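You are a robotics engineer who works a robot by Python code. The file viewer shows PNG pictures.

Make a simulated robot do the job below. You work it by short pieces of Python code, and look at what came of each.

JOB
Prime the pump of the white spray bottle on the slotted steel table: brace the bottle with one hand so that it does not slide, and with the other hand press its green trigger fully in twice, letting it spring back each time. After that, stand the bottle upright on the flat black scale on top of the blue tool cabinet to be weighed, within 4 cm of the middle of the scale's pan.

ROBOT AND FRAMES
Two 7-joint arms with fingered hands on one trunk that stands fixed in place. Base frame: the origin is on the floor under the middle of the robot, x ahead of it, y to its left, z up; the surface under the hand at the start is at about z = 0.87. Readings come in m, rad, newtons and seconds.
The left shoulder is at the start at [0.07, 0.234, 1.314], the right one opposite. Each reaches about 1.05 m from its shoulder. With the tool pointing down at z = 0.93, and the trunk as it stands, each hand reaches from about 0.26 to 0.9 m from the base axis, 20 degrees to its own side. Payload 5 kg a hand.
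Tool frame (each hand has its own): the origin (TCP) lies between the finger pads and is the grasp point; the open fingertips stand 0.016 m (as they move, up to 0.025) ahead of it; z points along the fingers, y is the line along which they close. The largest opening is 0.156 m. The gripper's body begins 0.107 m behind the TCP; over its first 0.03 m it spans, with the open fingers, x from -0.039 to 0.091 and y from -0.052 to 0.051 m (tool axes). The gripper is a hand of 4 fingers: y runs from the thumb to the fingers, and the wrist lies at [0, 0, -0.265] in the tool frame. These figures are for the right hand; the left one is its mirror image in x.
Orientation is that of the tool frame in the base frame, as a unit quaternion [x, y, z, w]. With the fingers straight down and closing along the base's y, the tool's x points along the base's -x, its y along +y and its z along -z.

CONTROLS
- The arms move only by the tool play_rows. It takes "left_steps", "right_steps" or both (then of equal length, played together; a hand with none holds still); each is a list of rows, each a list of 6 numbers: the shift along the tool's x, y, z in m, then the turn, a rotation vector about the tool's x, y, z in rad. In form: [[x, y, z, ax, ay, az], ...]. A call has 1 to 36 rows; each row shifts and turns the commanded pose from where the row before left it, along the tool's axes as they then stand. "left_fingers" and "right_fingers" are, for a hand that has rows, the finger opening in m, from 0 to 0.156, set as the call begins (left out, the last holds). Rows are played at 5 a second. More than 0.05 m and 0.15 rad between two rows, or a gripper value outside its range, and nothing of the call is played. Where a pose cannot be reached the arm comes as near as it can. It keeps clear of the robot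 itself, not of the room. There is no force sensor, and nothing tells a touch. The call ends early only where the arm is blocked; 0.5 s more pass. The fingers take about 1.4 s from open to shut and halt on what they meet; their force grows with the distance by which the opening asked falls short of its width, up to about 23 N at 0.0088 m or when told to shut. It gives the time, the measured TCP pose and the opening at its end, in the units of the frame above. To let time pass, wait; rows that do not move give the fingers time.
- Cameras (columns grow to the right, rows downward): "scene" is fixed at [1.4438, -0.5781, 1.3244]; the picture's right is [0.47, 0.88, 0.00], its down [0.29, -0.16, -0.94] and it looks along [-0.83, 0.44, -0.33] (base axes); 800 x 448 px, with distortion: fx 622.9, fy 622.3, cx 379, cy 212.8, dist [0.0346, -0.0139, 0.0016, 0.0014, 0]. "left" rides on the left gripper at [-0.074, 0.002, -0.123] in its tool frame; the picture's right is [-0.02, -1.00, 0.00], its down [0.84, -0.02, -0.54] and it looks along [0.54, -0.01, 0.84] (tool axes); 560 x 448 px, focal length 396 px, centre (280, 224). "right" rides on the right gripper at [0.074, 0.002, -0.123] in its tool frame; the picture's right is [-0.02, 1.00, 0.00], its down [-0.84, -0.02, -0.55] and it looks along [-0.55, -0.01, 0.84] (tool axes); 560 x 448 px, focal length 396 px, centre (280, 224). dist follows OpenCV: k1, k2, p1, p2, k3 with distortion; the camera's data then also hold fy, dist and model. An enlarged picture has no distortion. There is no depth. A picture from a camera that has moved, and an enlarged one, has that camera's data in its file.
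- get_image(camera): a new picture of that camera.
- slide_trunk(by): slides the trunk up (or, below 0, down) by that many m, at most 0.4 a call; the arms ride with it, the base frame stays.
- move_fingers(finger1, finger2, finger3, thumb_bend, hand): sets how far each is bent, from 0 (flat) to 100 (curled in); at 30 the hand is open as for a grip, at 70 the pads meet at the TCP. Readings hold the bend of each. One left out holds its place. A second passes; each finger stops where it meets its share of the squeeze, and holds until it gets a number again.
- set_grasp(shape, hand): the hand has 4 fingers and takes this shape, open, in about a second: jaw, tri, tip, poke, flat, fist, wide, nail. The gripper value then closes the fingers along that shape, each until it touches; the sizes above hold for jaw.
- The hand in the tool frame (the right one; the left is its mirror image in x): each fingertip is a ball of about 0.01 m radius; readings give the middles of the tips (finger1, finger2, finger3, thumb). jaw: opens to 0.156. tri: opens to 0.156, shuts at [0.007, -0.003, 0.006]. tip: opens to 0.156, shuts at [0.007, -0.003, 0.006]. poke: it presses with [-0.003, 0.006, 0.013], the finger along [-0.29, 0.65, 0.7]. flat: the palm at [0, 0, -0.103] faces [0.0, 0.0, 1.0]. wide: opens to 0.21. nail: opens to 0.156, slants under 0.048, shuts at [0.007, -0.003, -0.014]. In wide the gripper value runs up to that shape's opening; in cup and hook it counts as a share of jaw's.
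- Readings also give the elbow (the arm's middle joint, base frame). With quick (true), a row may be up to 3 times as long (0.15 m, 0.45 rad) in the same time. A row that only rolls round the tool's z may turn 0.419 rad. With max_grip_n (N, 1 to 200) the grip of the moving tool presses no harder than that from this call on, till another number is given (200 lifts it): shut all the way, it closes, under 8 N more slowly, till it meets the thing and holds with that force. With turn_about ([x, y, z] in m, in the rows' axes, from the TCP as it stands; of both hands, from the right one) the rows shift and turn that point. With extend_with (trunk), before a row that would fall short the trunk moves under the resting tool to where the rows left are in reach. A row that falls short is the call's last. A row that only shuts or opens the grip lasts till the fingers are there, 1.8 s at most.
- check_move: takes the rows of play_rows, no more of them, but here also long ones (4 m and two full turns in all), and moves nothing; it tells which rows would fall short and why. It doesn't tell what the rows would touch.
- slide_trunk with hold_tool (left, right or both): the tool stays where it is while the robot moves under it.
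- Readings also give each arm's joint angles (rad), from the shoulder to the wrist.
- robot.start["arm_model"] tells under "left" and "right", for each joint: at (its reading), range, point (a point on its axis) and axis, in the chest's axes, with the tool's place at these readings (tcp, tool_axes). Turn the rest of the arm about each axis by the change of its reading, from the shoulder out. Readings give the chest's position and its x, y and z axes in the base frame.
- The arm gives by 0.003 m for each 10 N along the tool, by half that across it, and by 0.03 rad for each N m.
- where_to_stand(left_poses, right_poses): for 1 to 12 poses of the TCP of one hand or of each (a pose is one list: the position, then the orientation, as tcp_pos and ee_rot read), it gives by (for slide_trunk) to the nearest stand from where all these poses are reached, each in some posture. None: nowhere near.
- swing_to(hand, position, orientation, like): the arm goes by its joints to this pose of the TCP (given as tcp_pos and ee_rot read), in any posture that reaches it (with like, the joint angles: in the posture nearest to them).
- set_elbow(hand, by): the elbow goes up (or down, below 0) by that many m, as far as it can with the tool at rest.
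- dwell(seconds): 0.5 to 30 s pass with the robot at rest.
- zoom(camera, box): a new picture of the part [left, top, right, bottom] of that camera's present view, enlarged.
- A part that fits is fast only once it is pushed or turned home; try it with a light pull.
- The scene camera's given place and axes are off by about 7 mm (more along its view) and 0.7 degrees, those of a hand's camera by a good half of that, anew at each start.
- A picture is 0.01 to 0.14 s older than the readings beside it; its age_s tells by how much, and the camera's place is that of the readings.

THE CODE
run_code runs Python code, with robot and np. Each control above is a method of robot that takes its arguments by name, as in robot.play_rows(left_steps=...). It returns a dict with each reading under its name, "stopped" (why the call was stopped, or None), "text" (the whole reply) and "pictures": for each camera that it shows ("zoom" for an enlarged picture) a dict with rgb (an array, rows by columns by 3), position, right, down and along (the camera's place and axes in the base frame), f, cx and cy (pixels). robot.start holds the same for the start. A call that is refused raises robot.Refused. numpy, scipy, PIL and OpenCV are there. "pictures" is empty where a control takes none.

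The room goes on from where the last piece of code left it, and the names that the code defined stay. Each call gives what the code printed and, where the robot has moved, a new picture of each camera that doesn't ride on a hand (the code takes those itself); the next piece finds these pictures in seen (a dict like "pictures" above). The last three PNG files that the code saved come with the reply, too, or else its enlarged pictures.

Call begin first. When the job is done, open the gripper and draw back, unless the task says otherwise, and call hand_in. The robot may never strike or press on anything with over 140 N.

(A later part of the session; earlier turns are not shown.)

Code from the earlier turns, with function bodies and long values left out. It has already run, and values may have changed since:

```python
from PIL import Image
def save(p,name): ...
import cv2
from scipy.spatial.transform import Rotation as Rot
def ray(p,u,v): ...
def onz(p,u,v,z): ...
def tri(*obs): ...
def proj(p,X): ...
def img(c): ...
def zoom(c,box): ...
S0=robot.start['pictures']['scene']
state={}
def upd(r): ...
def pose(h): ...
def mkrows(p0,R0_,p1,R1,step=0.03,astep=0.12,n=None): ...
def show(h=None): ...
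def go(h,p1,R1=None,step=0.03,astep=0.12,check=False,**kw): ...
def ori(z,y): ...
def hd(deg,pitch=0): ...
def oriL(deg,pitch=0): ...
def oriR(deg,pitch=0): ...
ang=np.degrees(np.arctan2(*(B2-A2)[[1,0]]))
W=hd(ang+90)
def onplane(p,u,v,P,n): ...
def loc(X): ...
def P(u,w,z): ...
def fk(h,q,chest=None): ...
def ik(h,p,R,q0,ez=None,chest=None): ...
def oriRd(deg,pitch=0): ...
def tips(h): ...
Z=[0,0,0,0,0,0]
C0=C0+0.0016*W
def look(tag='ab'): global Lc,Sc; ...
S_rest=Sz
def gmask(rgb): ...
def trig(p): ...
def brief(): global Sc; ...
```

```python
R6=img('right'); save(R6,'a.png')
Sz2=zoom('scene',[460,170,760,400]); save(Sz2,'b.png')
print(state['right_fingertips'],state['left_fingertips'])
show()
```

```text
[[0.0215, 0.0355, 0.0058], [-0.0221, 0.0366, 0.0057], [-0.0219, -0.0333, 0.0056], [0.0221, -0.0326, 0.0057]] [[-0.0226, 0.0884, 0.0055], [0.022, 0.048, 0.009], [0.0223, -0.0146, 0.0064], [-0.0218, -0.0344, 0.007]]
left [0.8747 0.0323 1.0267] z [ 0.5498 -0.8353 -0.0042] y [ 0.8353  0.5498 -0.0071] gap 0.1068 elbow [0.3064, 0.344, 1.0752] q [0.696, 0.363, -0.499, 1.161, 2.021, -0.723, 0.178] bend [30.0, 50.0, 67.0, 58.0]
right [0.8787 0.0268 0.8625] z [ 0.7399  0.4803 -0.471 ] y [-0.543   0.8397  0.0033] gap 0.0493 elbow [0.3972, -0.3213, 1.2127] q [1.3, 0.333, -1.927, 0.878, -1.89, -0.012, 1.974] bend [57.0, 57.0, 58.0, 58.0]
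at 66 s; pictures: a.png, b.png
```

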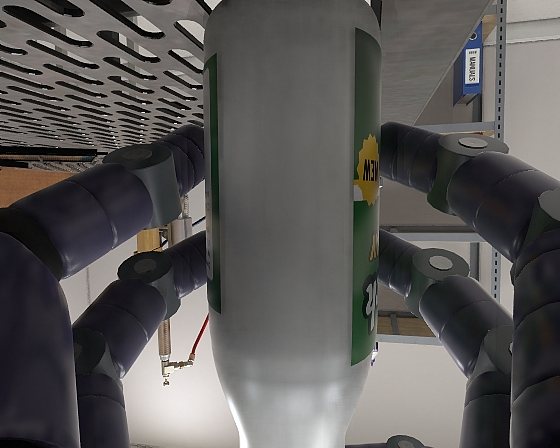

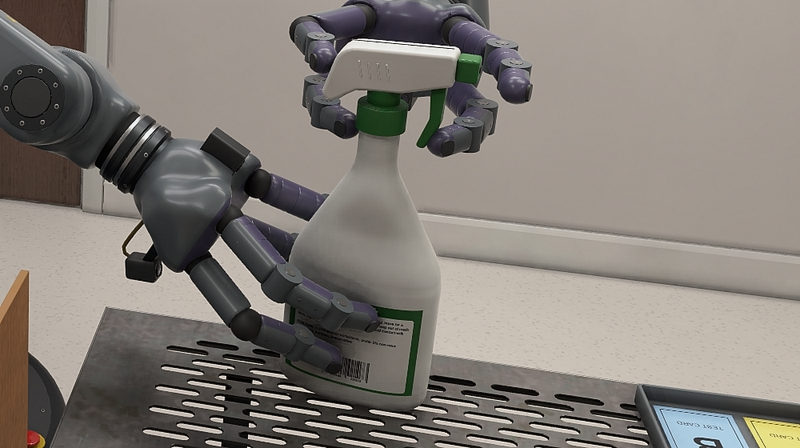

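```python
r=upd(robot.play_rows(left_steps=[[0,0,-0.001,0,0,0]]*2)); brief()
r=upd(robot.move_fingers(hand='left',finger3=72,thumb_bend=62)); r=upd(robot.dwell(seconds=0.5)); brief()
r=upd(robot.play_rows(left_steps=[[0,-0.0015,0,0,0,0]]*2)); brief()
look()
```

```text
67.6 [30.0, 50.0, 68.0, 57.0] {'tilt_back_deg': -0.14, 'collar': [5.9, 1026.1], 'tip_mm': [27.1, -15.7]} [ 0.0421 -0.0016  1.0044] [-0.0059  0.0071  1.0266]
68.9 [30.0, 49.0, 69.0, 61.0] {'tilt_back_deg': -0.82, 'collar': [7.6, 1026.1], 'tip_mm': [25.6, -15.2]} [ 0.0429 -0.0021  1.0036] [-0.0064  0.0064  1.0265]
69.7 [30.0, 49.0, 70.0, 61.0] {'tilt_back_deg': -0.47, 'collar': [6.5, 1025.9], 'tip_mm': [25.5, -15.3]} [ 0.0415 -0.0015  1.0056] [-0.0078  0.0073  1.0277]
69.7 [30.0, 49.0, 70.0, 61.0] [[0.0807, 0.0018, 1.0497], [0.0415, -0.0015, 1.0056], [-0.0186, 0.0016, 1.0066], [-0.0374, -0.0003, 1.0496]]
R [0.8791, 0.0254, 0.8622] [57.0, 57.0, 58.0, 58.0] L [0.87, 0.0332, 1.0277]
at 70 s; pictures: scene, a.png, b.png
```

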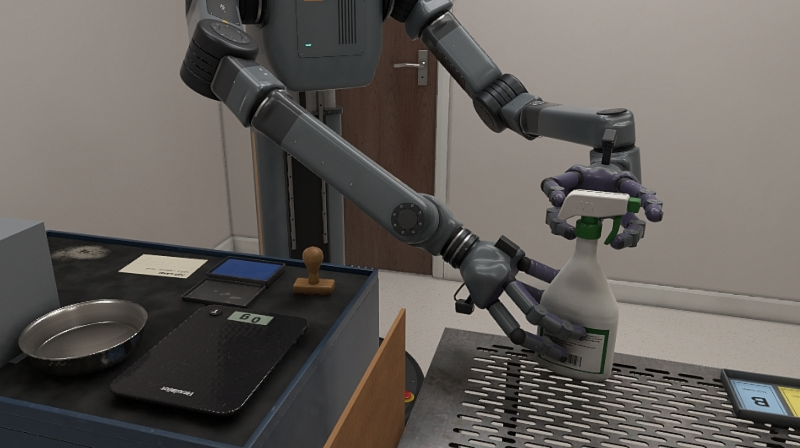

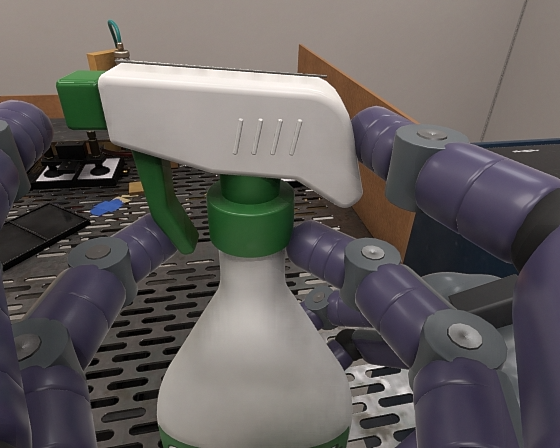

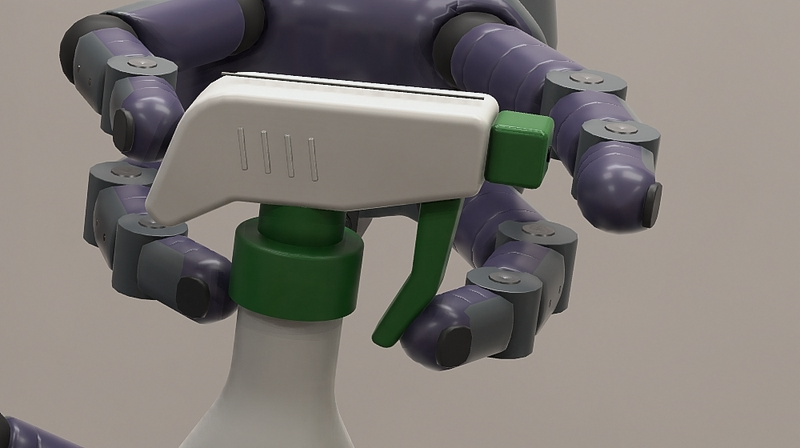

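```python
r=upd(robot.move_fingers(hand='left',finger1=20)); brief()
r=upd(robot.play_rows(left_steps=[[0,-0.0015,0,0,0,0]]*2)); brief()
r=upd(robot.move_fingers(hand='left',finger3=76,thumb_bend=67)); r=upd(robot.dwell(seconds=0.5)); brief()
r=upd(robot.play_rows(left_steps=[[0,-0.0015,0,0,0,0]]*2)); brief()
look()
```

```text
70.5 [20.0, 49.0, 70.0, 62.0] {'tilt_back_deg': -0.5, 'collar': [6.6, 1025.9], 'tip_mm': [25.5, -15.3]} [ 0.0414 -0.0017  1.0056] [-0.0079  0.0072  1.0278]
71.2 [20.0, 49.0, 70.0, 62.0] {'tilt_back_deg': -0.04, 'collar': [5.0, 1025.9], 'tip_mm': [25.5, -15.2]} [ 0.0407 -0.0013  1.0055] [-0.0097  0.0083  1.0276]
72.6 [20.0, 47.0, 71.0, 65.0] {'tilt_back_deg': -0.65, 'collar': [6.7, 1026.1], 'tip_mm': [25.6, -15.1]} [ 0.0418 -0.0001  1.0041] [-0.011   0.0084  1.0263]
73.3 [20.0, 47.0, 71.0, 65.0] {'tilt_back_deg': -0.35, 'collar': [5.5, 1025.8], 'tip_mm': [25.5, -15.2]} [ 0.0408 -0.0022  1.0055] [-0.0134  0.0073  1.0281]
73.3 [20.0, 47.0, 71.0, 65.0] [[0.086, 0.0059, 1.0491], [0.0408, -0.0022, 1.0055], [-0.0197, 0.0014, 1.0061], [-0.0381, -0.0017, 1.051]]
R [0.8784, 0.0267, 0.8623] [57.0, 57.0, 58.0, 58.0] L [0.8653, 0.0301, 1.0281]
at 73 s; pictures: scene, a.png, b.png
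```

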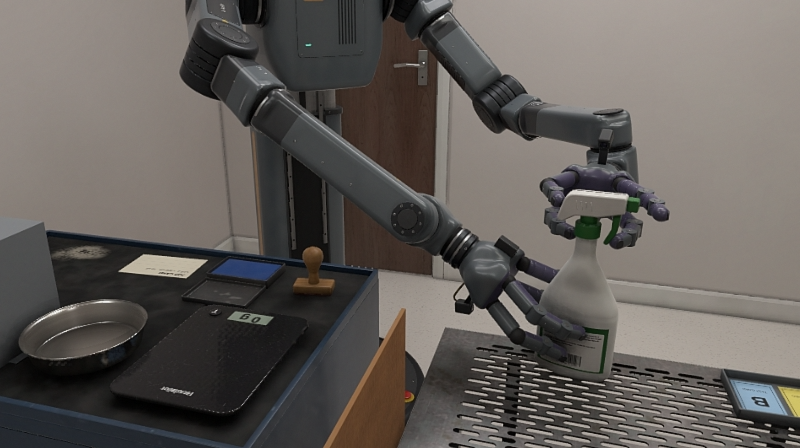

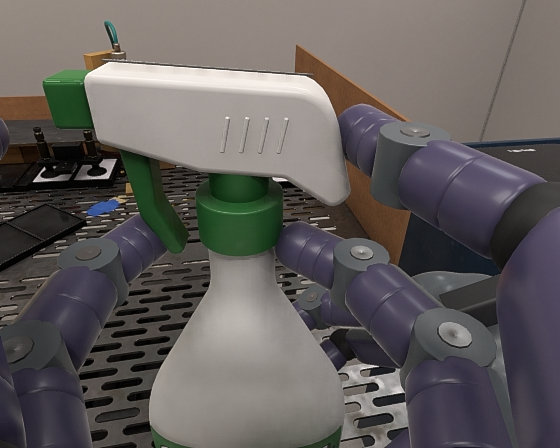

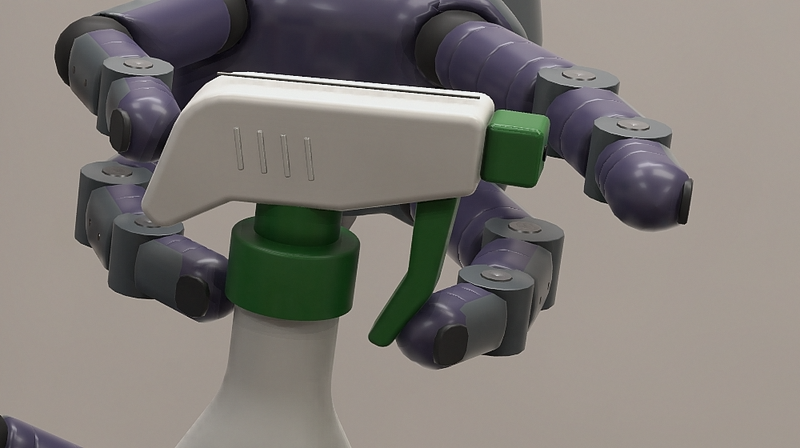

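```python
def shift(dy,n=None,dz=0,dx=0):
    n=n or max(1,int(np.ceil(abs(dy)/0.002)))
    r=upd(robot.play_rows(left_steps=[[dx/n,dy/n,dz/n,0,0,0]]*n))
    if r['stopped']: print(r['stopped'])
def fing(**k):
    r=upd(robot.move_fingers(hand='left',**k))
for (f3,th,dy) in [(69,61,0.004),(66,57,0.005),(63,53,0.005),(60,50,0.005),(58,48,0.004)]:
    fing(finger3=f3,thumb_bend=th); brief()
    shift(dy); brief()
fing(finger3=55,thumb_bend=45,finger2=47); r=upd(robot.dwell(seconds=1)); brief()
look()
```

```text
74.5 [20.0, 42.0, 69.0, 60.0] {'tilt_back_deg': 0.89, 'collar': [1.0, 1026.3], 'tip_mm': [39.3, -16.4]} [ 0.0502 -0.0021  1.0096] [-0.0126  0.0069  1.0321]
75.5 [20.0, 42.0, 68.0, 60.0] {'tilt_back_deg': 0.34, 'collar': [3.3, 1025.9], 'tip_mm': [40.5, -16.1]} [ 0.0534 -0.0001  1.0078] [-0.0094  0.0091  1.0302]
77.2 [20.0, 41.0, 67.0, 56.0] {'tilt_back_deg': 0.26, 'collar': [3.7, 1026.0], 'tip_mm': [40.9, -16.1]} [ 0.0546 -0.001   1.0084] [-0.0101  0.0071  1.0298]
78.3 [20.0, 42.0, 66.0, 56.0] {'tilt_back_deg': 0.08, 'collar': [4.5, 1026.1], 'tip_mm': [40.7, -16.1]} [ 0.0572 -0.0015  1.0057] [-0.0073  0.0074  1.0276]
79.2 [20.0, 42.0, 63.0, 53.0] {'tilt_back_deg': 0.1, 'collar': [4.5, 1026.1], 'tip_mm': [40.8, -16.1]} [ 0.0592 -0.0006  1.0057] [-0.0052  0.0082  1.0277]
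80.3 [20.0, 42.0, 63.0, 52.0] {'tilt_back_deg': 0.11, 'collar': [4.4, 1026.0], 'tip_mm': [40.9, -16.1]} [ 0.0641 -0.002   1.0059] [-0.0003  0.0067  1.0278]
81.1 [20.0, 42.0, 60.0, 49.0] {'tilt_back_deg': 0.08, 'collar': [4.4, 1026.1], 'tip_mm': [40.8, -16.1]} [ 0.0639 -0.0025  1.006 ] [-0.0004  0.0065  1.028 ]
82.0 [20.0, 42.0, 60.0, 49.0] {'tilt_back_deg': 0.11, 'collar': [4.5, 1026.1], 'tip_mm': [40.8, -16.2]} [ 0.0698 -0.0008  1.0059] [0.0054 0.008  1.0279]
82.8 [20.0, 42.0, 57.0, 46.0] {'tilt_back_deg': 0.09, 'collar': [4.5, 1026.1], 'tip_mm': [40.8, -16.2]} [ 0.0696 -0.0014  1.0062] [0.0052 0.0076 1.0282]
83.6 [20.0, 42.0, 57.0, 46.0] {'tilt_back_deg': 0.07, 'collar': [4.5, 1026.1], 'tip_mm': [40.8, -16.2]} [ 0.0734 -0.0012  1.0064] [0.0089 0.0077 1.0283]
85.4 [20.0, 47.0, 55.0, 44.0] {'tilt_back_deg': 0.06, 'collar': [4.5, 1026.1], 'tip_mm': [40.8, -16.1]} [0.0637 0.0022 1.0065] [0.0092 0.0076 1.0285]
85.4 [20.0, 47.0, 55.0, 44.0] [[0.1087, 0.0063, 1.0498], [0.0637, 0.0022, 1.0065], [-0.0289, 0.0005, 1.0065], [-0.0489, 0.002, 1.0497]]
R [0.8782, 0.0267, 0.8629] [57.0, 57.0, 59.0, 58.0] L [0.8841, 0.0428, 1.0285]
at 85 s; pictures: scene, a.png, b.png
```

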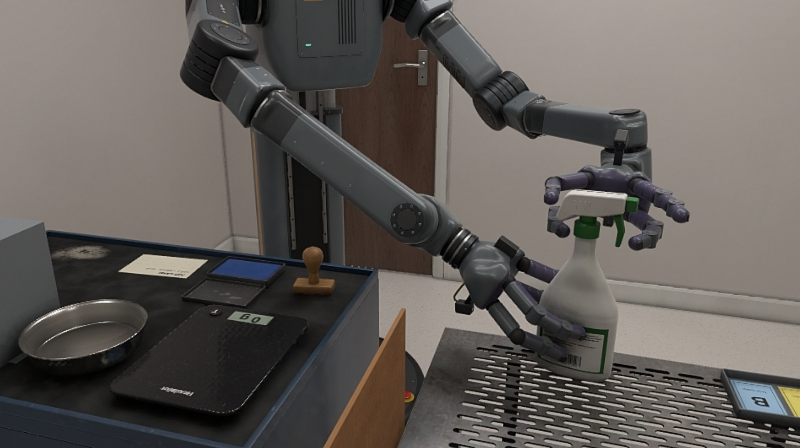

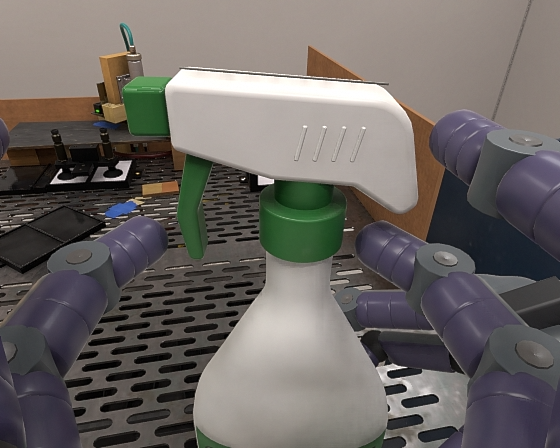

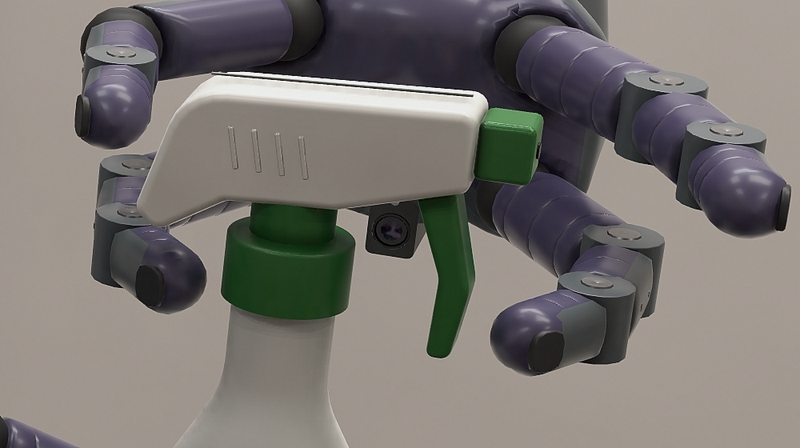

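```python
shift(0,n=1,dx=0.0015,dz=0.001); brief()
fing(finger2=52,finger3=57,thumb_bend=46); r=upd(robot.dwell(seconds=0.5)); brief()
fing(finger2=57); brief()
fing(finger2=68); r=upd(robot.dwell(seconds=0.5)); brief()
for (f3,th,dy) in [(60,50,-0.004),(63,53,-0.004),(66,56,-0.005)]:
    fing(finger3=f3,thumb_bend=th); r=upd(robot.dwell(seconds=0.5)); brief()
    shift(dy); brief()
look()
```

```text
85.9 [20.0, 47.0, 55.0, 44.0] {'tilt_back_deg': 0.08, 'collar': [4.5, 1026.1], 'tip_mm': [40.8, -16.2]} [0.0632 0.0026 1.0057] [0.0087 0.0081 1.0277]
87.7 [20.0, 52.0, 56.0, 46.0] {'tilt_back_deg': 0.34, 'collar': [3.3, 1026.1], 'tip_mm': [40.8, -16.2]} [0.054  0.0017 1.0064] [0.009  0.0081 1.0274]
89.0 [20.0, 55.0, 56.0, 46.0] {'tilt_back_deg': 0.99, 'collar': [0.8, 1026.7], 'tip_mm': [39.6, -16.3]} [ 0.0496 -0.001   1.0051] [0.0094 0.0066 1.027 ]
90.8 [20.0, 54.0, 56.0, 45.0] {'tilt_back_deg': 1.26, 'collar': [-0.3, 1026.0], 'tip_mm': [40.3, -16.2]} [ 0.0488 -0.0028  1.0065] [0.0106 0.0067 1.0284]
92.4 [20.0, 52.0, 60.0, 50.0] {'tilt_back_deg': -0.53, 'collar': [5.9, 1025.6], 'tip_mm': [34.8, -16.4]} [ 0.0512 -0.003   1.0055] [0.0083 0.0074 1.0272]
93.0 [20.0, 52.0, 60.0, 50.0] {'tilt_back_deg': -0.02, 'collar': [4.6, 1025.8], 'tip_mm': [32.9, -16.7]} [ 0.0481 -0.0022  1.0049] [0.0051 0.008  1.0265]
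94.8 [20.0, 52.0, 63.0, 51.0] {'tilt_back_deg': -0.23, 'collar': [4.7, 1025.5], 'tip_mm': [32.9, -16.5]} [ 0.0471 -0.0028  1.0044] [0.004  0.0076 1.0258]
95.3 [20.0, 52.0, 63.0, 51.0] {'tilt_back_deg': 0.01, 'collar': [3.8, 1025.5], 'tip_mm': [32.1, -16.4]} [ 0.0443 -0.0022  1.0039] [0.0013 0.0082 1.0253]
96.9 [20.0, 51.0, 65.0, 56.0] {'tilt_back_deg': -0.64, 'collar': [5.9, 1025.4], 'tip_mm': [29.7, -16.1]} [ 0.0461 -0.0029  1.0031] [0.0004 0.0073 1.025 ]
97.9 [20.0, 51.0, 66.0, 57.0] {'tilt_back_deg': 0.16, 'collar': [3.1, 1025.4], 'tip_mm': [28.5, -16.1]} [ 0.041  -0.0028  1.003 ] [-0.0048  0.0072  1.0248]
97.9 [20.0, 51.0, 66.0, 57.0] [[0.0946, 0.0059, 1.0466], [0.041, -0.0028, 1.003], [-0.0216, -0.0001, 1.0033], [-0.0429, 0.0004, 1.0472]]
R [0.878, 0.0248, 0.8634] [56.0, 57.0, 59.0, 58.0] L [0.8726, 0.0348, 1.0248]
at 98 s; pictures: scene, a.png, b.png
```

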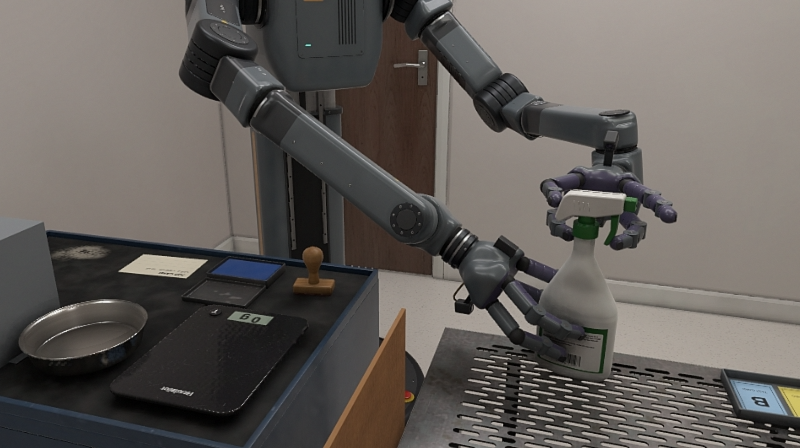

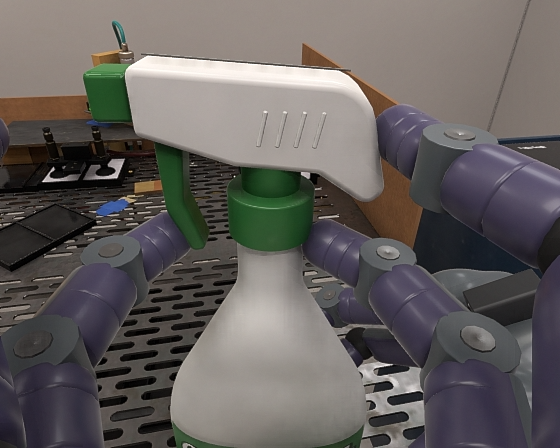

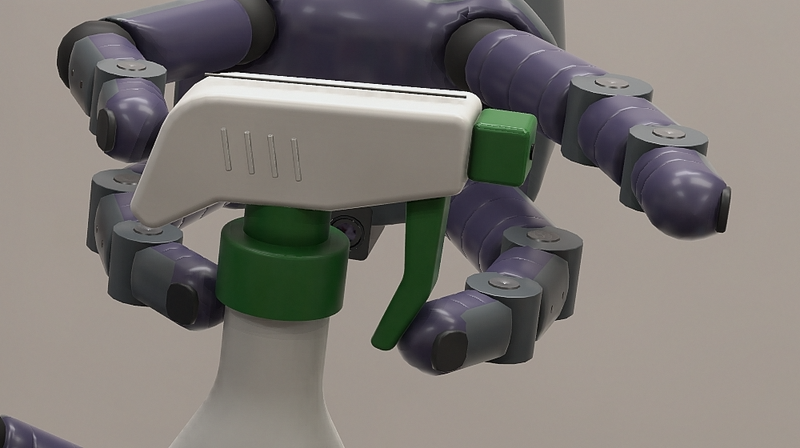

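```python
fing(finger3=72,thumb_bend=62); r=upd(robot.dwell(seconds=0.5)); brief()
shift(-0.004); brief()
fing(finger3=76,thumb_bend=66); r=upd(robot.dwell(seconds=0.5)); brief()
shift(-0.003); brief()
look()
```

```text
99.7 [20.0, 50.0, 69.0, 60.0] {'tilt_back_deg': -0.6, 'collar': [6.0, 1025.1], 'tip_mm': [25.5, -15.2]} [ 0.0409 -0.0026  1.004 ] [-0.0061  0.0077  1.0263]
100.6 [20.0, 50.0, 69.0, 60.0] {'tilt_back_deg': -0.2, 'collar': [4.4, 1025.3], 'tip_mm': [25.4, -15.3]} [ 0.0396 -0.0034  1.0051] [-0.0074  0.0068  1.0273]
102.4 [20.0, 49.0, 71.0, 63.0] {'tilt_back_deg': -0.62, 'collar': [5.9, 1025.0], 'tip_mm': [25.6, -15.0]} [ 0.0398 -0.002   1.0045] [-0.0093  0.0076  1.0263]
103.3 [20.0, 49.0, 71.0, 63.0] {'tilt_back_deg': -0.31, 'collar': [4.5, 1024.7], 'tip_mm': [25.6, -15.0]} [ 0.0385 -0.0034  1.0052] [-0.0105  0.0063  1.0269]
103.3 [20.0, 49.0, 71.0, 63.0] [[0.0889, 0.0048, 1.0484], [0.0385, -0.0034, 1.0052], [-0.0183, 0.0034, 1.0048], [-0.0387, -0.0026, 1.0496]]
R [0.8779, 0.026, 0.8616] [56.0, 57.0, 58.0, 58.0] L [0.8683, 0.0309, 1.0269]
at 103 s; pictures: scene, a.png, b.png
```

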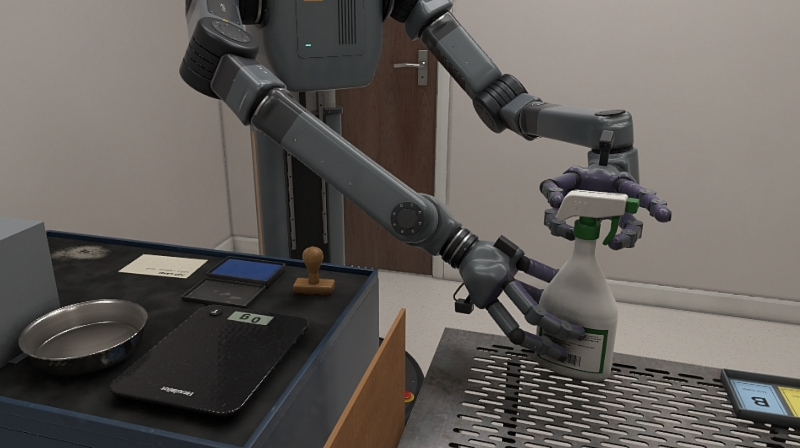

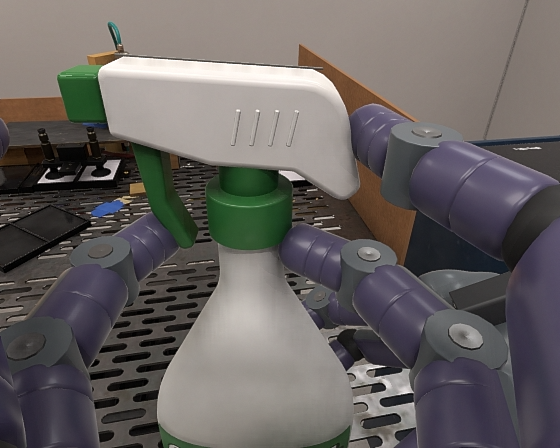

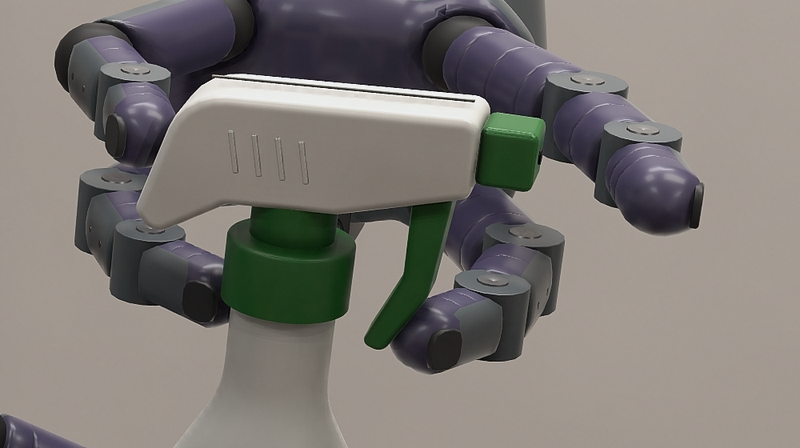

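```python
for (f3,th,dy) in [(69,60,0.005),(66,56,0.005),(62,52,0.005),(58,48,0.005)]:
    fing(finger3=f3,thumb_bend=th); brief()
    shift(dy); brief()
fing(finger3=30,thumb_bend=30,finger2=30,finger1=30); r=upd(robot.dwell(seconds=1)); brief()
look()
```

```text
104.6 [20.0, 44.0, 70.0, 61.0] {'tilt_back_deg': 0.38, 'collar': [3.1, 1025.3], 'tip_mm': [36.6, -16.6]} [ 0.048  -0.0038  1.005 ] [-0.0103  0.006   1.0265]
105.5 [20.0, 44.0, 67.0, 60.0] {'tilt_back_deg': 0.26, 'collar': [3.4, 1025.6], 'tip_mm': [40.2, -16.0]} [ 0.0536 -0.0026  1.0053] [-0.0048  0.0071  1.0266]
106.7 [20.0, 44.0, 66.0, 56.0] {'tilt_back_deg': 0.2, 'collar': [3.9, 1026.5], 'tip_mm': [40.5, -16.2]} [ 0.0553 -0.0036  1.0046] [-0.0051  0.0063  1.0269]
107.8 [20.0, 44.0, 66.0, 56.0] {'tilt_back_deg': -0.26, 'collar': [5.8, 1026.5], 'tip_mm': [40.6, -16.1]} [ 0.0576 -0.0033  1.0038] [-0.0014  0.007   1.025 ]
108.8 [20.0, 44.0, 61.0, 52.0] {'tilt_back_deg': 0.02, 'collar': [4.8, 1026.5], 'tip_mm': [40.6, -16.2]} [ 0.0586 -0.0039  1.004 ] [-0.0004  0.0063  1.0252]
109.9 [20.0, 44.0, 62.0, 52.0] {'tilt_back_deg': -0.01, 'collar': [4.9, 1026.4], 'tip_mm': [40.7, -16.2]} [ 0.0626 -0.004   1.0042] [0.0036 0.0062 1.0254]
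110.8 [20.0, 44.0, 57.0, 46.0] {'tilt_back_deg': 0.02, 'collar': [4.8, 1026.5], 'tip_mm': [40.7, -16.2]} [ 0.063  -0.0041  1.0046] [0.004  0.0062 1.0257]
111.9 [20.0, 44.0, 57.0, 46.0] {'tilt_back_deg': 0.06, 'collar': [4.8, 1026.4], 'tip_mm': [40.7, -16.2]} [ 0.0682 -0.004   1.006 ] [0.0093 0.0062 1.0272]
114.2 [30.0, 30.0, 30.0, 30.0] {'tilt_back_deg': -0.02, 'collar': [4.7, 1026.4], 'tip_mm': [40.8, -16.1]} [0.0973 0.0012 1.0046] [0.0092 0.0068 1.027 ]
114.2 [30.0, 30.0, 30.0, 30.0] [[0.0973, 0.0014, 1.0488], [0.0973, 0.0012, 1.0046], [-0.0779, 0.0001, 1.0041], [-0.0787, -0.0001, 1.0492]]
R [0.8777, 0.0262, 0.8611] [56.0, 57.0, 59.0, 58.0] L [0.8845, 0.0421, 1.027]
at 114 s; pictures: scene, a.png, b.png
```

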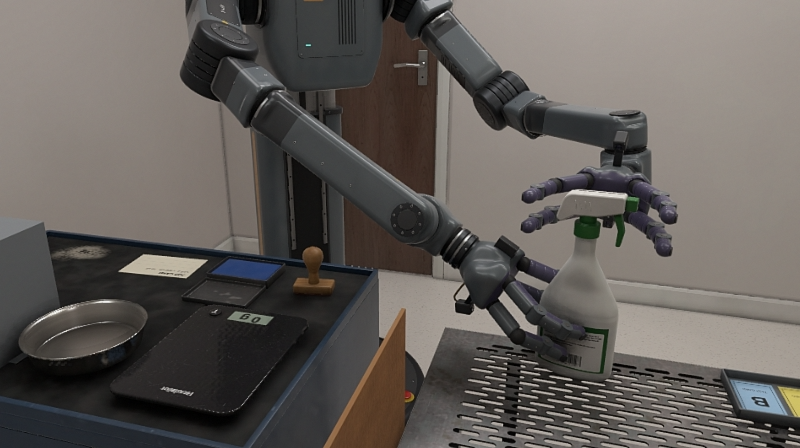

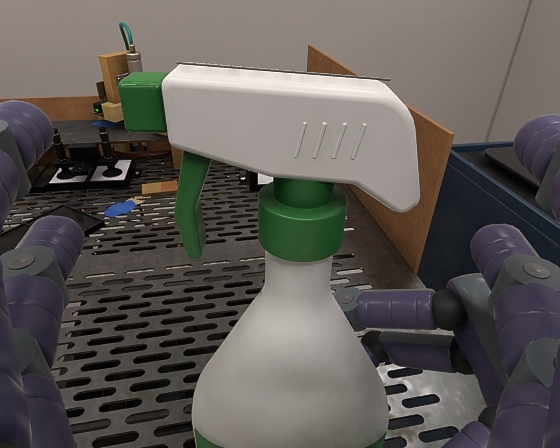

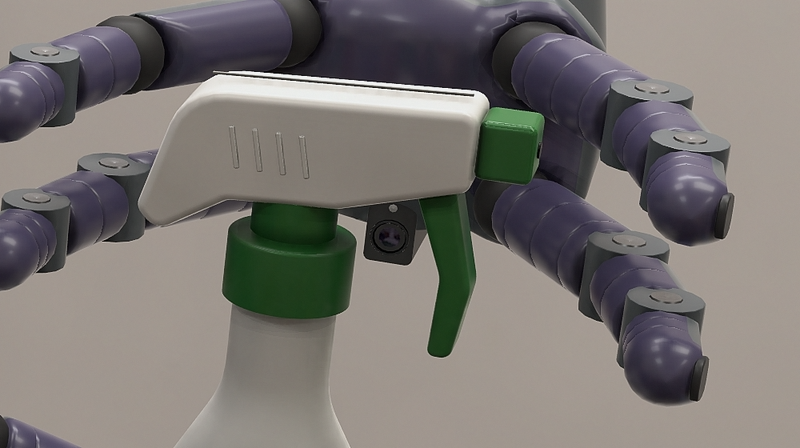

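```python
go('left',P(0.01,0.22,1.04),oriL(ang-90,0),step=0.025)
L7=img('left')
pR,RR=pose('right'); grasp_p,grasp_R=pR.copy(),RR
print('bottle axis in tool',RR.inv().apply(P(0,0,0.7975)-pR))
r=upd(robot.play_rows(right_steps=[Z]*2,right_fingers=0.0))
def wshift(h,d,step=0.01,**k):
    p,R=pose(h); d=np.array(d,float); n=max(1,int(np.ceil(np.linalg.norm(d)/step)))
    rows=[[float(x) for x in R.inv().apply(d/n)]+[0,0,0]]*n
    for i in range(0,n,36):
        r=upd(robot.play_rows(**{h+'_steps':rows[i:i+36]},**k))
        if r['stopped']: print('STOPPED',r['stopped']); break
    show(h)
wshift('right',[0,0,0.03],0.005)
r=upd(robot.dwell(seconds=1))
L8=img('left'); save(L7,'a.png'); save(L8,'b.png'); R7=img('right'); save(R7,'c.png')
```

```text
left [0.7698 0.2219 1.0386] z [ 0.5482 -0.8363  0.    ] y [0.8363 0.5482 0.    ] gap 0.1601 elbow [0.189, 0.4668, 1.0775] q [0.354, 0.74, -0.243, 1.485, 2.243, -0.878, 0.164] bend [30.0, 30.0, 30.0, 30.0]
bottle axis in tool [0.0538 0.0031 0.0345]
right [0.8781 0.0278 0.8919] z [ 0.7366  0.4838 -0.4726] y [-0.5491  0.8357 -0.0004] gap 0.0488 elbow [0.3814, -0.3453, 1.1978] q [1.216, 0.41, -1.689, 0.963, -1.892, 0.096, 1.77] bend [56.0, 57.0, 59.0, 58.0]
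at 121 s; pictures: scene, a.png, b.png, c.png
```

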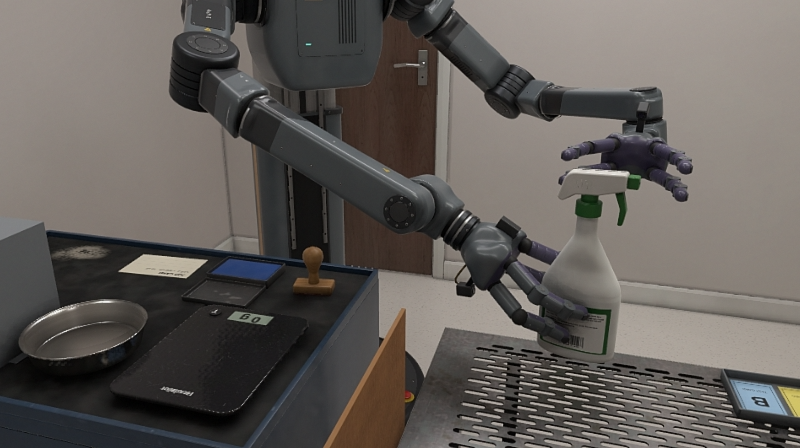

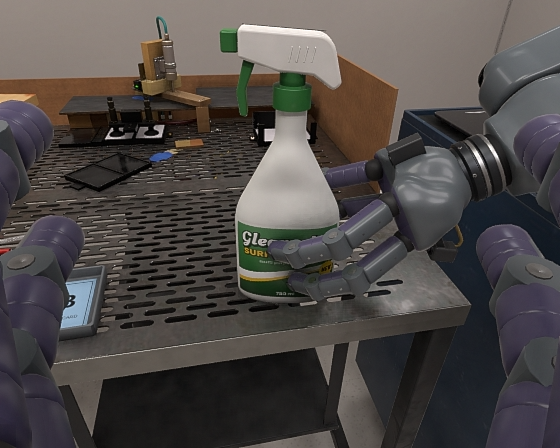

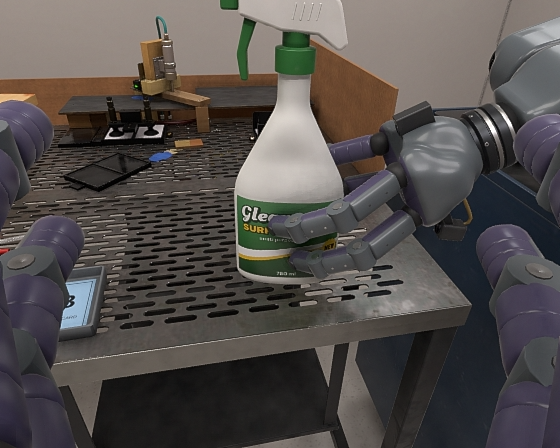

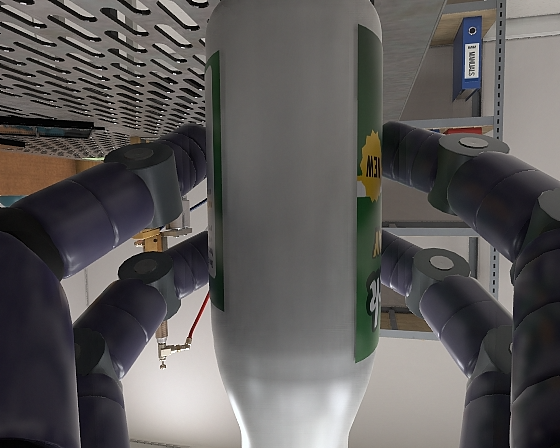

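```python
wshift('right',[0,0,0.19],0.015)
Rplace=Rot.from_euler('z',-30,degrees=True)*grasp_R
off_tool=np.array([0.0538,0.0031,0.0345])
SC=np.array([0.741,-0.438,0.888])
tp=SC-Rplace.apply(off_tool); print(tp)
p0,R0_=pose('right')
rows=mkrows(p0,R0_,np.array([tp[0],tp[1],1.082]),Rplace,0.04)+mkrows(np.array([tp[0],tp[1],1.082]),Rplace,tp,Rplace,0.03)
print(robot.check_move(right_steps=rows)['text'])
print('pan',onz(S0,83,325,0.91),onz(S0,147,315,0.91),onz(S0,100,350,0.91))
```

```text
right [0.878  0.0287 1.0824] z [ 0.7382  0.4831 -0.4709] y [-0.5475  0.8368  0.0001] gap 0.0488 elbow [0.3816, -0.3916, 1.2624] q [1.398, 0.562, -1.515, 1.251, -1.948, 0.424, 1.85] bend [56.0, 57.0, 59.0, 58.0]
[ 0.7361 -0.4412  0.9517]
every row is in reach
right fingertips at the last pose, as now bent (base frame): [[0.729, -0.406, 0.929], [0.75, -0.406, 0.968], [0.753, -0.474, 0.969], [0.733, -0.475, 0.929]]
pan [ 0.6172 -0.5799  0.91  ] [ 0.6291 -0.5019  0.91  ] [ 0.6936 -0.5662  0.91  ]
at 124 s; pictures: scene
```

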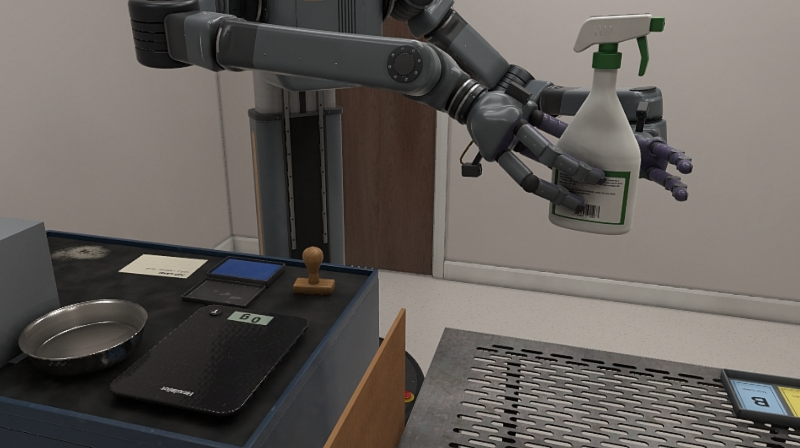

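```python
go('right',[tp[0],tp[1],1.082],Rplace,step=0.02)
go('left',[0.76,0.03,1.12],oriL(-88,0),check=True)
R8=img('right'); save(R8,'a.png')
```

```text
right [ 0.736  -0.4419  1.0815] z [ 0.8785  0.0431 -0.4758] y [-0.0501  0.9987 -0.0019] gap 0.0488 elbow [0.1113, -0.5853, 1.3091] q [1.293, 1.546, -1.454, 1.801, -2.11, 0.391, 2.131] bend [56.0, 57.0, 59.0, 58.0]
every row is in reach
left fingertips at the last pose, as now bent (base frame): [[0.847, 0.027, 1.143], [0.847, 0.027, 1.099], [0.672, 0.021, 1.098], [0.671, 0.022, 1.142]]
at 130 s; pictures: scene, a.png
```

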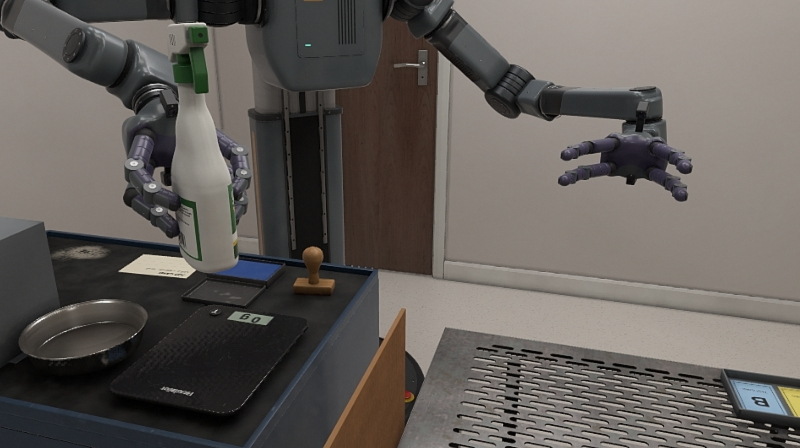

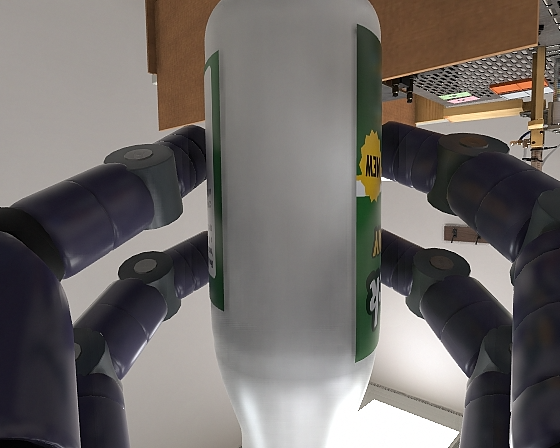

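```python
go('left',[0.75,-0.02,1.10],oriL(-88,0))
wshift('right',[0,0,-0.09],0.012)
L9=img('left'); save(L9,'a.png')
Lz=zoom('left',[170,80,400,264]); save(Lz,'b.png')
Sz=zoom('scene',[70,270,350,427]); save(Sz,'c.png')
```

```text
left [ 0.7501 -0.0164  1.1011] z [ 0.027  -0.9996  0.001 ] y [0.9996 0.027  0.001 ] gap 0.1601 elbow [0.3236, 0.359, 1.1021] q [0.785, 0.408, -0.532, 1.225, 2.157, -1.234, 0.23] bend [30.0, 30.0, 30.0, 30.0]
right [ 0.7351 -0.4416  0.9908] z [ 0.8789  0.0459 -0.4749] y [-0.0528  0.9986 -0.0012] gap 0.0487 elbow [0.1301, -0.5805, 1.2884] q [1.157, 1.468, -1.468, 1.751, -2.475, 0.298, 2.468] bend [56.0, 57.0, 59.0, 58.0]
at 134 s; pictures: scene, a.png, b.png, c.png
```

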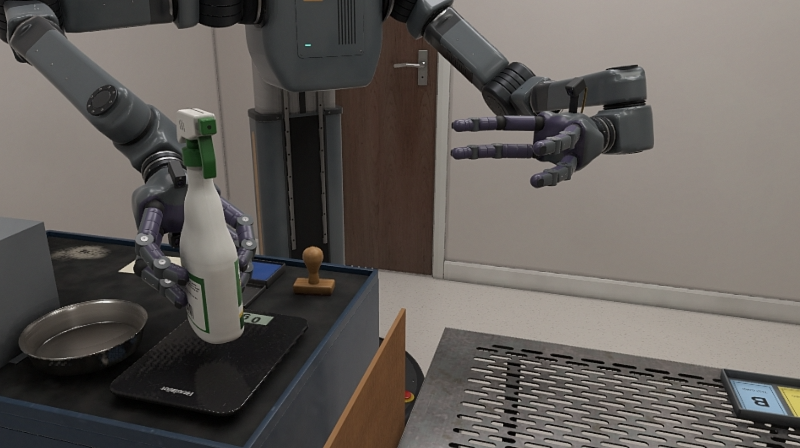

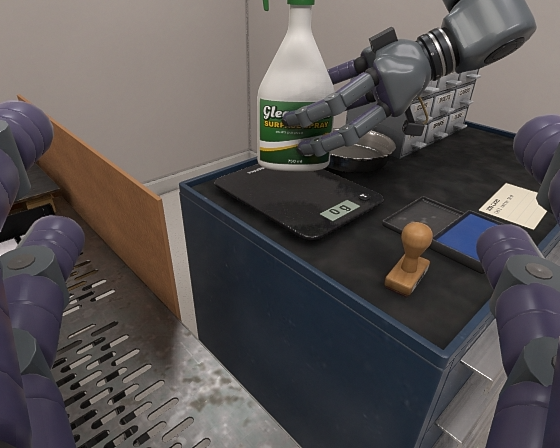

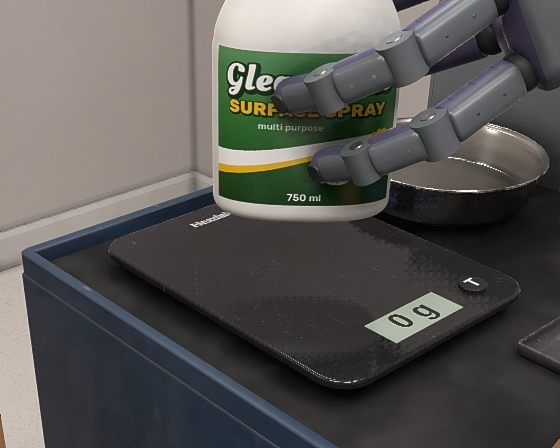

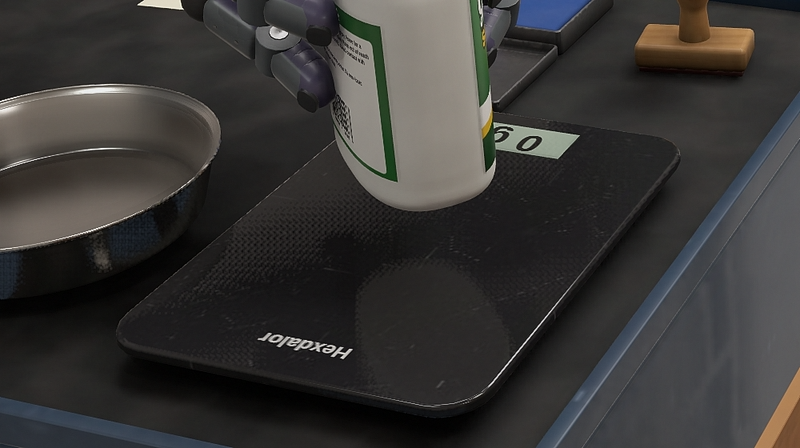

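```python
print('disp',tri((Lz,386,341),(Sz,580,135)),tri((Lz,364,327),(Sz,558,159)),'logo',tri((Lz,193,225),(Sz,352,354)))
for z in (0.885,0.89,0.894):
    a=onz(Lz,100,246,z); b=onz(Lz,343,392,z); c=onz(Lz,530,286,z)
    print(z,a,b,c,(a+c)/2)
pR,RR=pose('right'); bb=pR+RR.apply(off_tool); print('base by FK',bb)
print('base by pictures',tri((Lz,302,212),(Sz,415,178)), proj(Lz,bb),proj(Sz,bb))
print('up',(RR*grasp_R.inv()).apply([0,0,1]))
```

```text
disp (array([ 0.6908, -0.3436,  0.8944]), [0.0015, 0.0015]) (array([ 0.7025, -0.3594,  0.8921]), [0.0004, 0.0004]) logo (array([ 0.8116, -0.4817,  0.8922]), [0.0004, 0.0004])
0.885 [ 0.8709 -0.4608  0.885 ] [ 0.716  -0.3046  0.885 ] [ 0.5947 -0.4271  0.885 ] [ 0.7328 -0.4439  0.885 ]
0.89 [ 0.8688 -0.451   0.89  ] [ 0.7166 -0.2975  0.89  ] [ 0.5974 -0.4179  0.89  ] [ 0.7331 -0.4345  0.89  ]
0.894 [ 0.8671 -0.4432  0.894 ] [ 0.7171 -0.2919  0.894 ] [ 0.5995 -0.4106  0.894 ] [ 0.7333 -0.4269  0.894 ]
base by FK [ 0.7397 -0.4383  0.9271]
base by pictures (array([ 0.7402, -0.4363,  0.9242]), [0.0017, 0.0017]) [301.4296 208.7141] [407.2759 169.696 ]
up [ 0.0036 -0.0018  1.    ]
at 134 s; pictures: none, as the robot has not moved
```

```python
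wshift('right',[0,0,-0.03],0.006)
ims=[]
def disp():
    q=zoom('left',[240,140,390,260]); ims.append(q['rgb']); return q
disp()
for i in range(2):
    wshift('right',[0,0,-0.003],0.0015); r=upd(robot.dwell(seconds=0.5)); disp()
Image.fromarray(np.hstack(ims)).save('a.png')
Sz=zoom('scene',[70,270,350,427]); save(Sz,'c.png')
```

```text
right [ 0.7364 -0.4413  0.9601] z [ 0.8789  0.0459 -0.4749] y [-0.0528  0.9986 -0.0012] gap 0.0487 elbow [0.1468, -0.5791, 1.2819] q [1.093, 1.429, -1.452, 1.728, -2.649, 0.286, 2.628] bend [56.0, 57.0, 59.0, 58.0]
right [ 0.7372 -0.4421  0.9586] z [ 0.8789  0.0442 -0.4749] y [-0.0518  0.9987 -0.003 ] gap 0.0487 elbow [0.1443, -0.5794, 1.2841] q [1.089, 1.426, -1.452, 1.723, -2.653, 0.284, 2.63] bend [56.0, 57.0, 59.0, 58.0]
right [ 0.7371 -0.4416  0.9561] z [ 0.8789  0.0459 -0.4749] y [-0.0528  0.9986 -0.0012] gap 0.0487 elbow [0.1508, -0.5766, 1.2815] q [1.082, 1.421, -1.449, 1.717, -2.667, 0.283, 2.644] bend [56.0, 57.0, 59.0, 58.0]
at 138 s; pictures: scene, a.png, c.png
```

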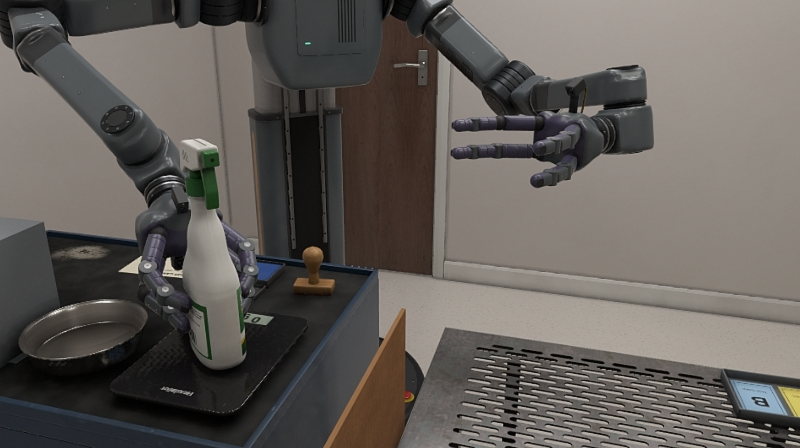

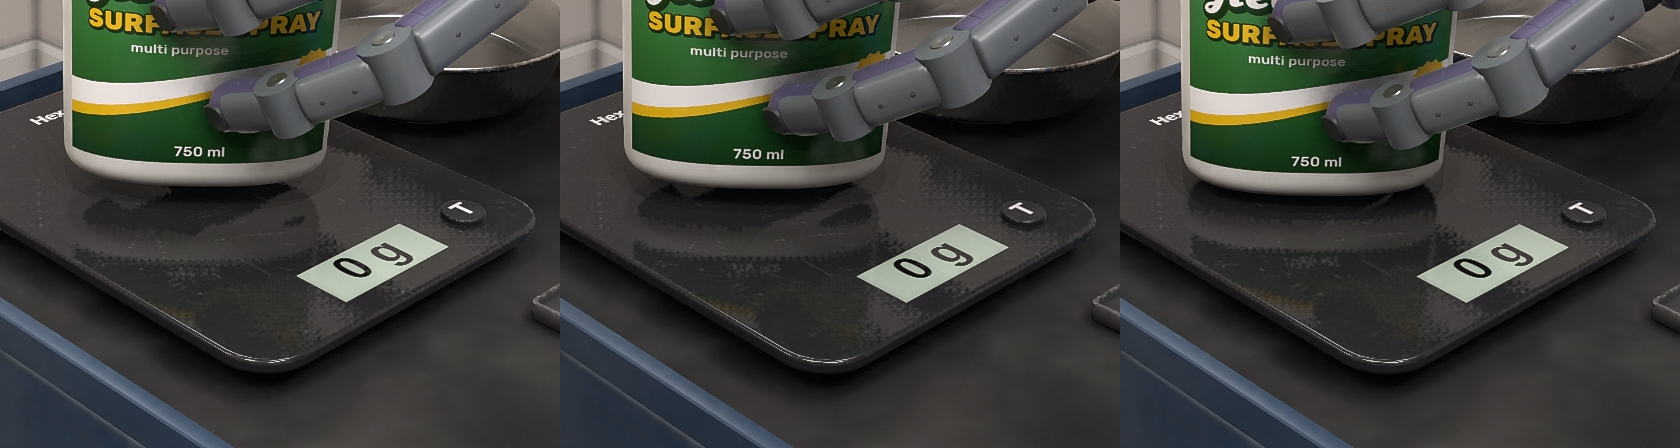

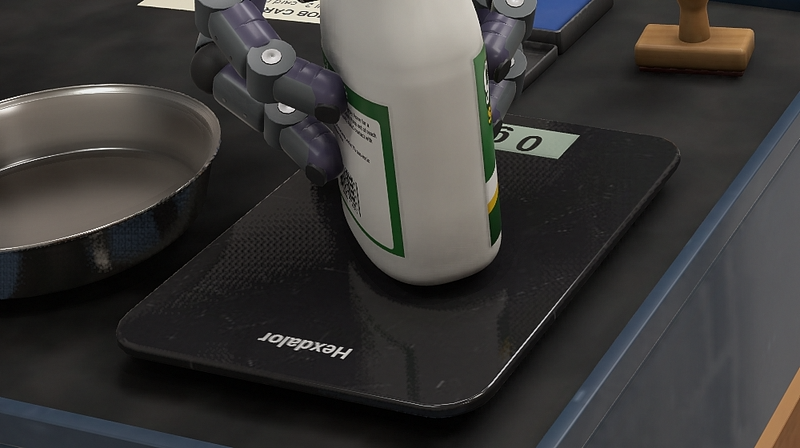

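```python
ref=ims[-1][225:305,295:450].astype(float); ims=[]
for i in range(3):
    wshift('right',[0,0,-0.002],0.001); r=upd(robot.dwell(seconds=0.6)); q=disp()
    d=np.abs(q['rgb'][225:305,295:450].astype(float)-ref).mean(); print(d)
    if d>7: break
Image.fromarray(np.hstack(ims)).save('a.png')
```

```text
right [ 0.737  -0.4424  0.9532] z [ 0.8789  0.0459 -0.4749] y [-0.0528  0.9986 -0.0012] gap 0.0488 elbow [0.1489, -0.5768, 1.281] q [1.075, 1.419, -1.445, 1.717, -2.681, 0.284, 2.655] bend [56.0, 57.0, 59.0, 58.0]
5.22255376344086
right [ 0.7357 -0.4435  0.9518] z [ 0.8789  0.0442 -0.4749] y [-0.0518  0.9987 -0.003 ] gap 0.0488 elbow [0.1441, -0.5771, 1.2781] q [1.0, 1.417, -1.367, 1.712, -2.663, 0.281, 2.627] bend [56.0, 57.0, 59.0, 58.0]
3.3896505376344086
right [ 0.7371 -0.442   0.9511] z [ 0.8789  0.0442 -0.4749] y [-0.0518  0.9987 -0.003 ] gap 0.0488 elbow [0.1473, -0.5787, 1.2776] q [0.998, 1.415, -1.365, 1.71, -2.67, 0.281, 2.632] bend [56.0, 57.0, 59.0, 58.0]
20.635215053763442
at 142 s; pictures: scene, a.png
```

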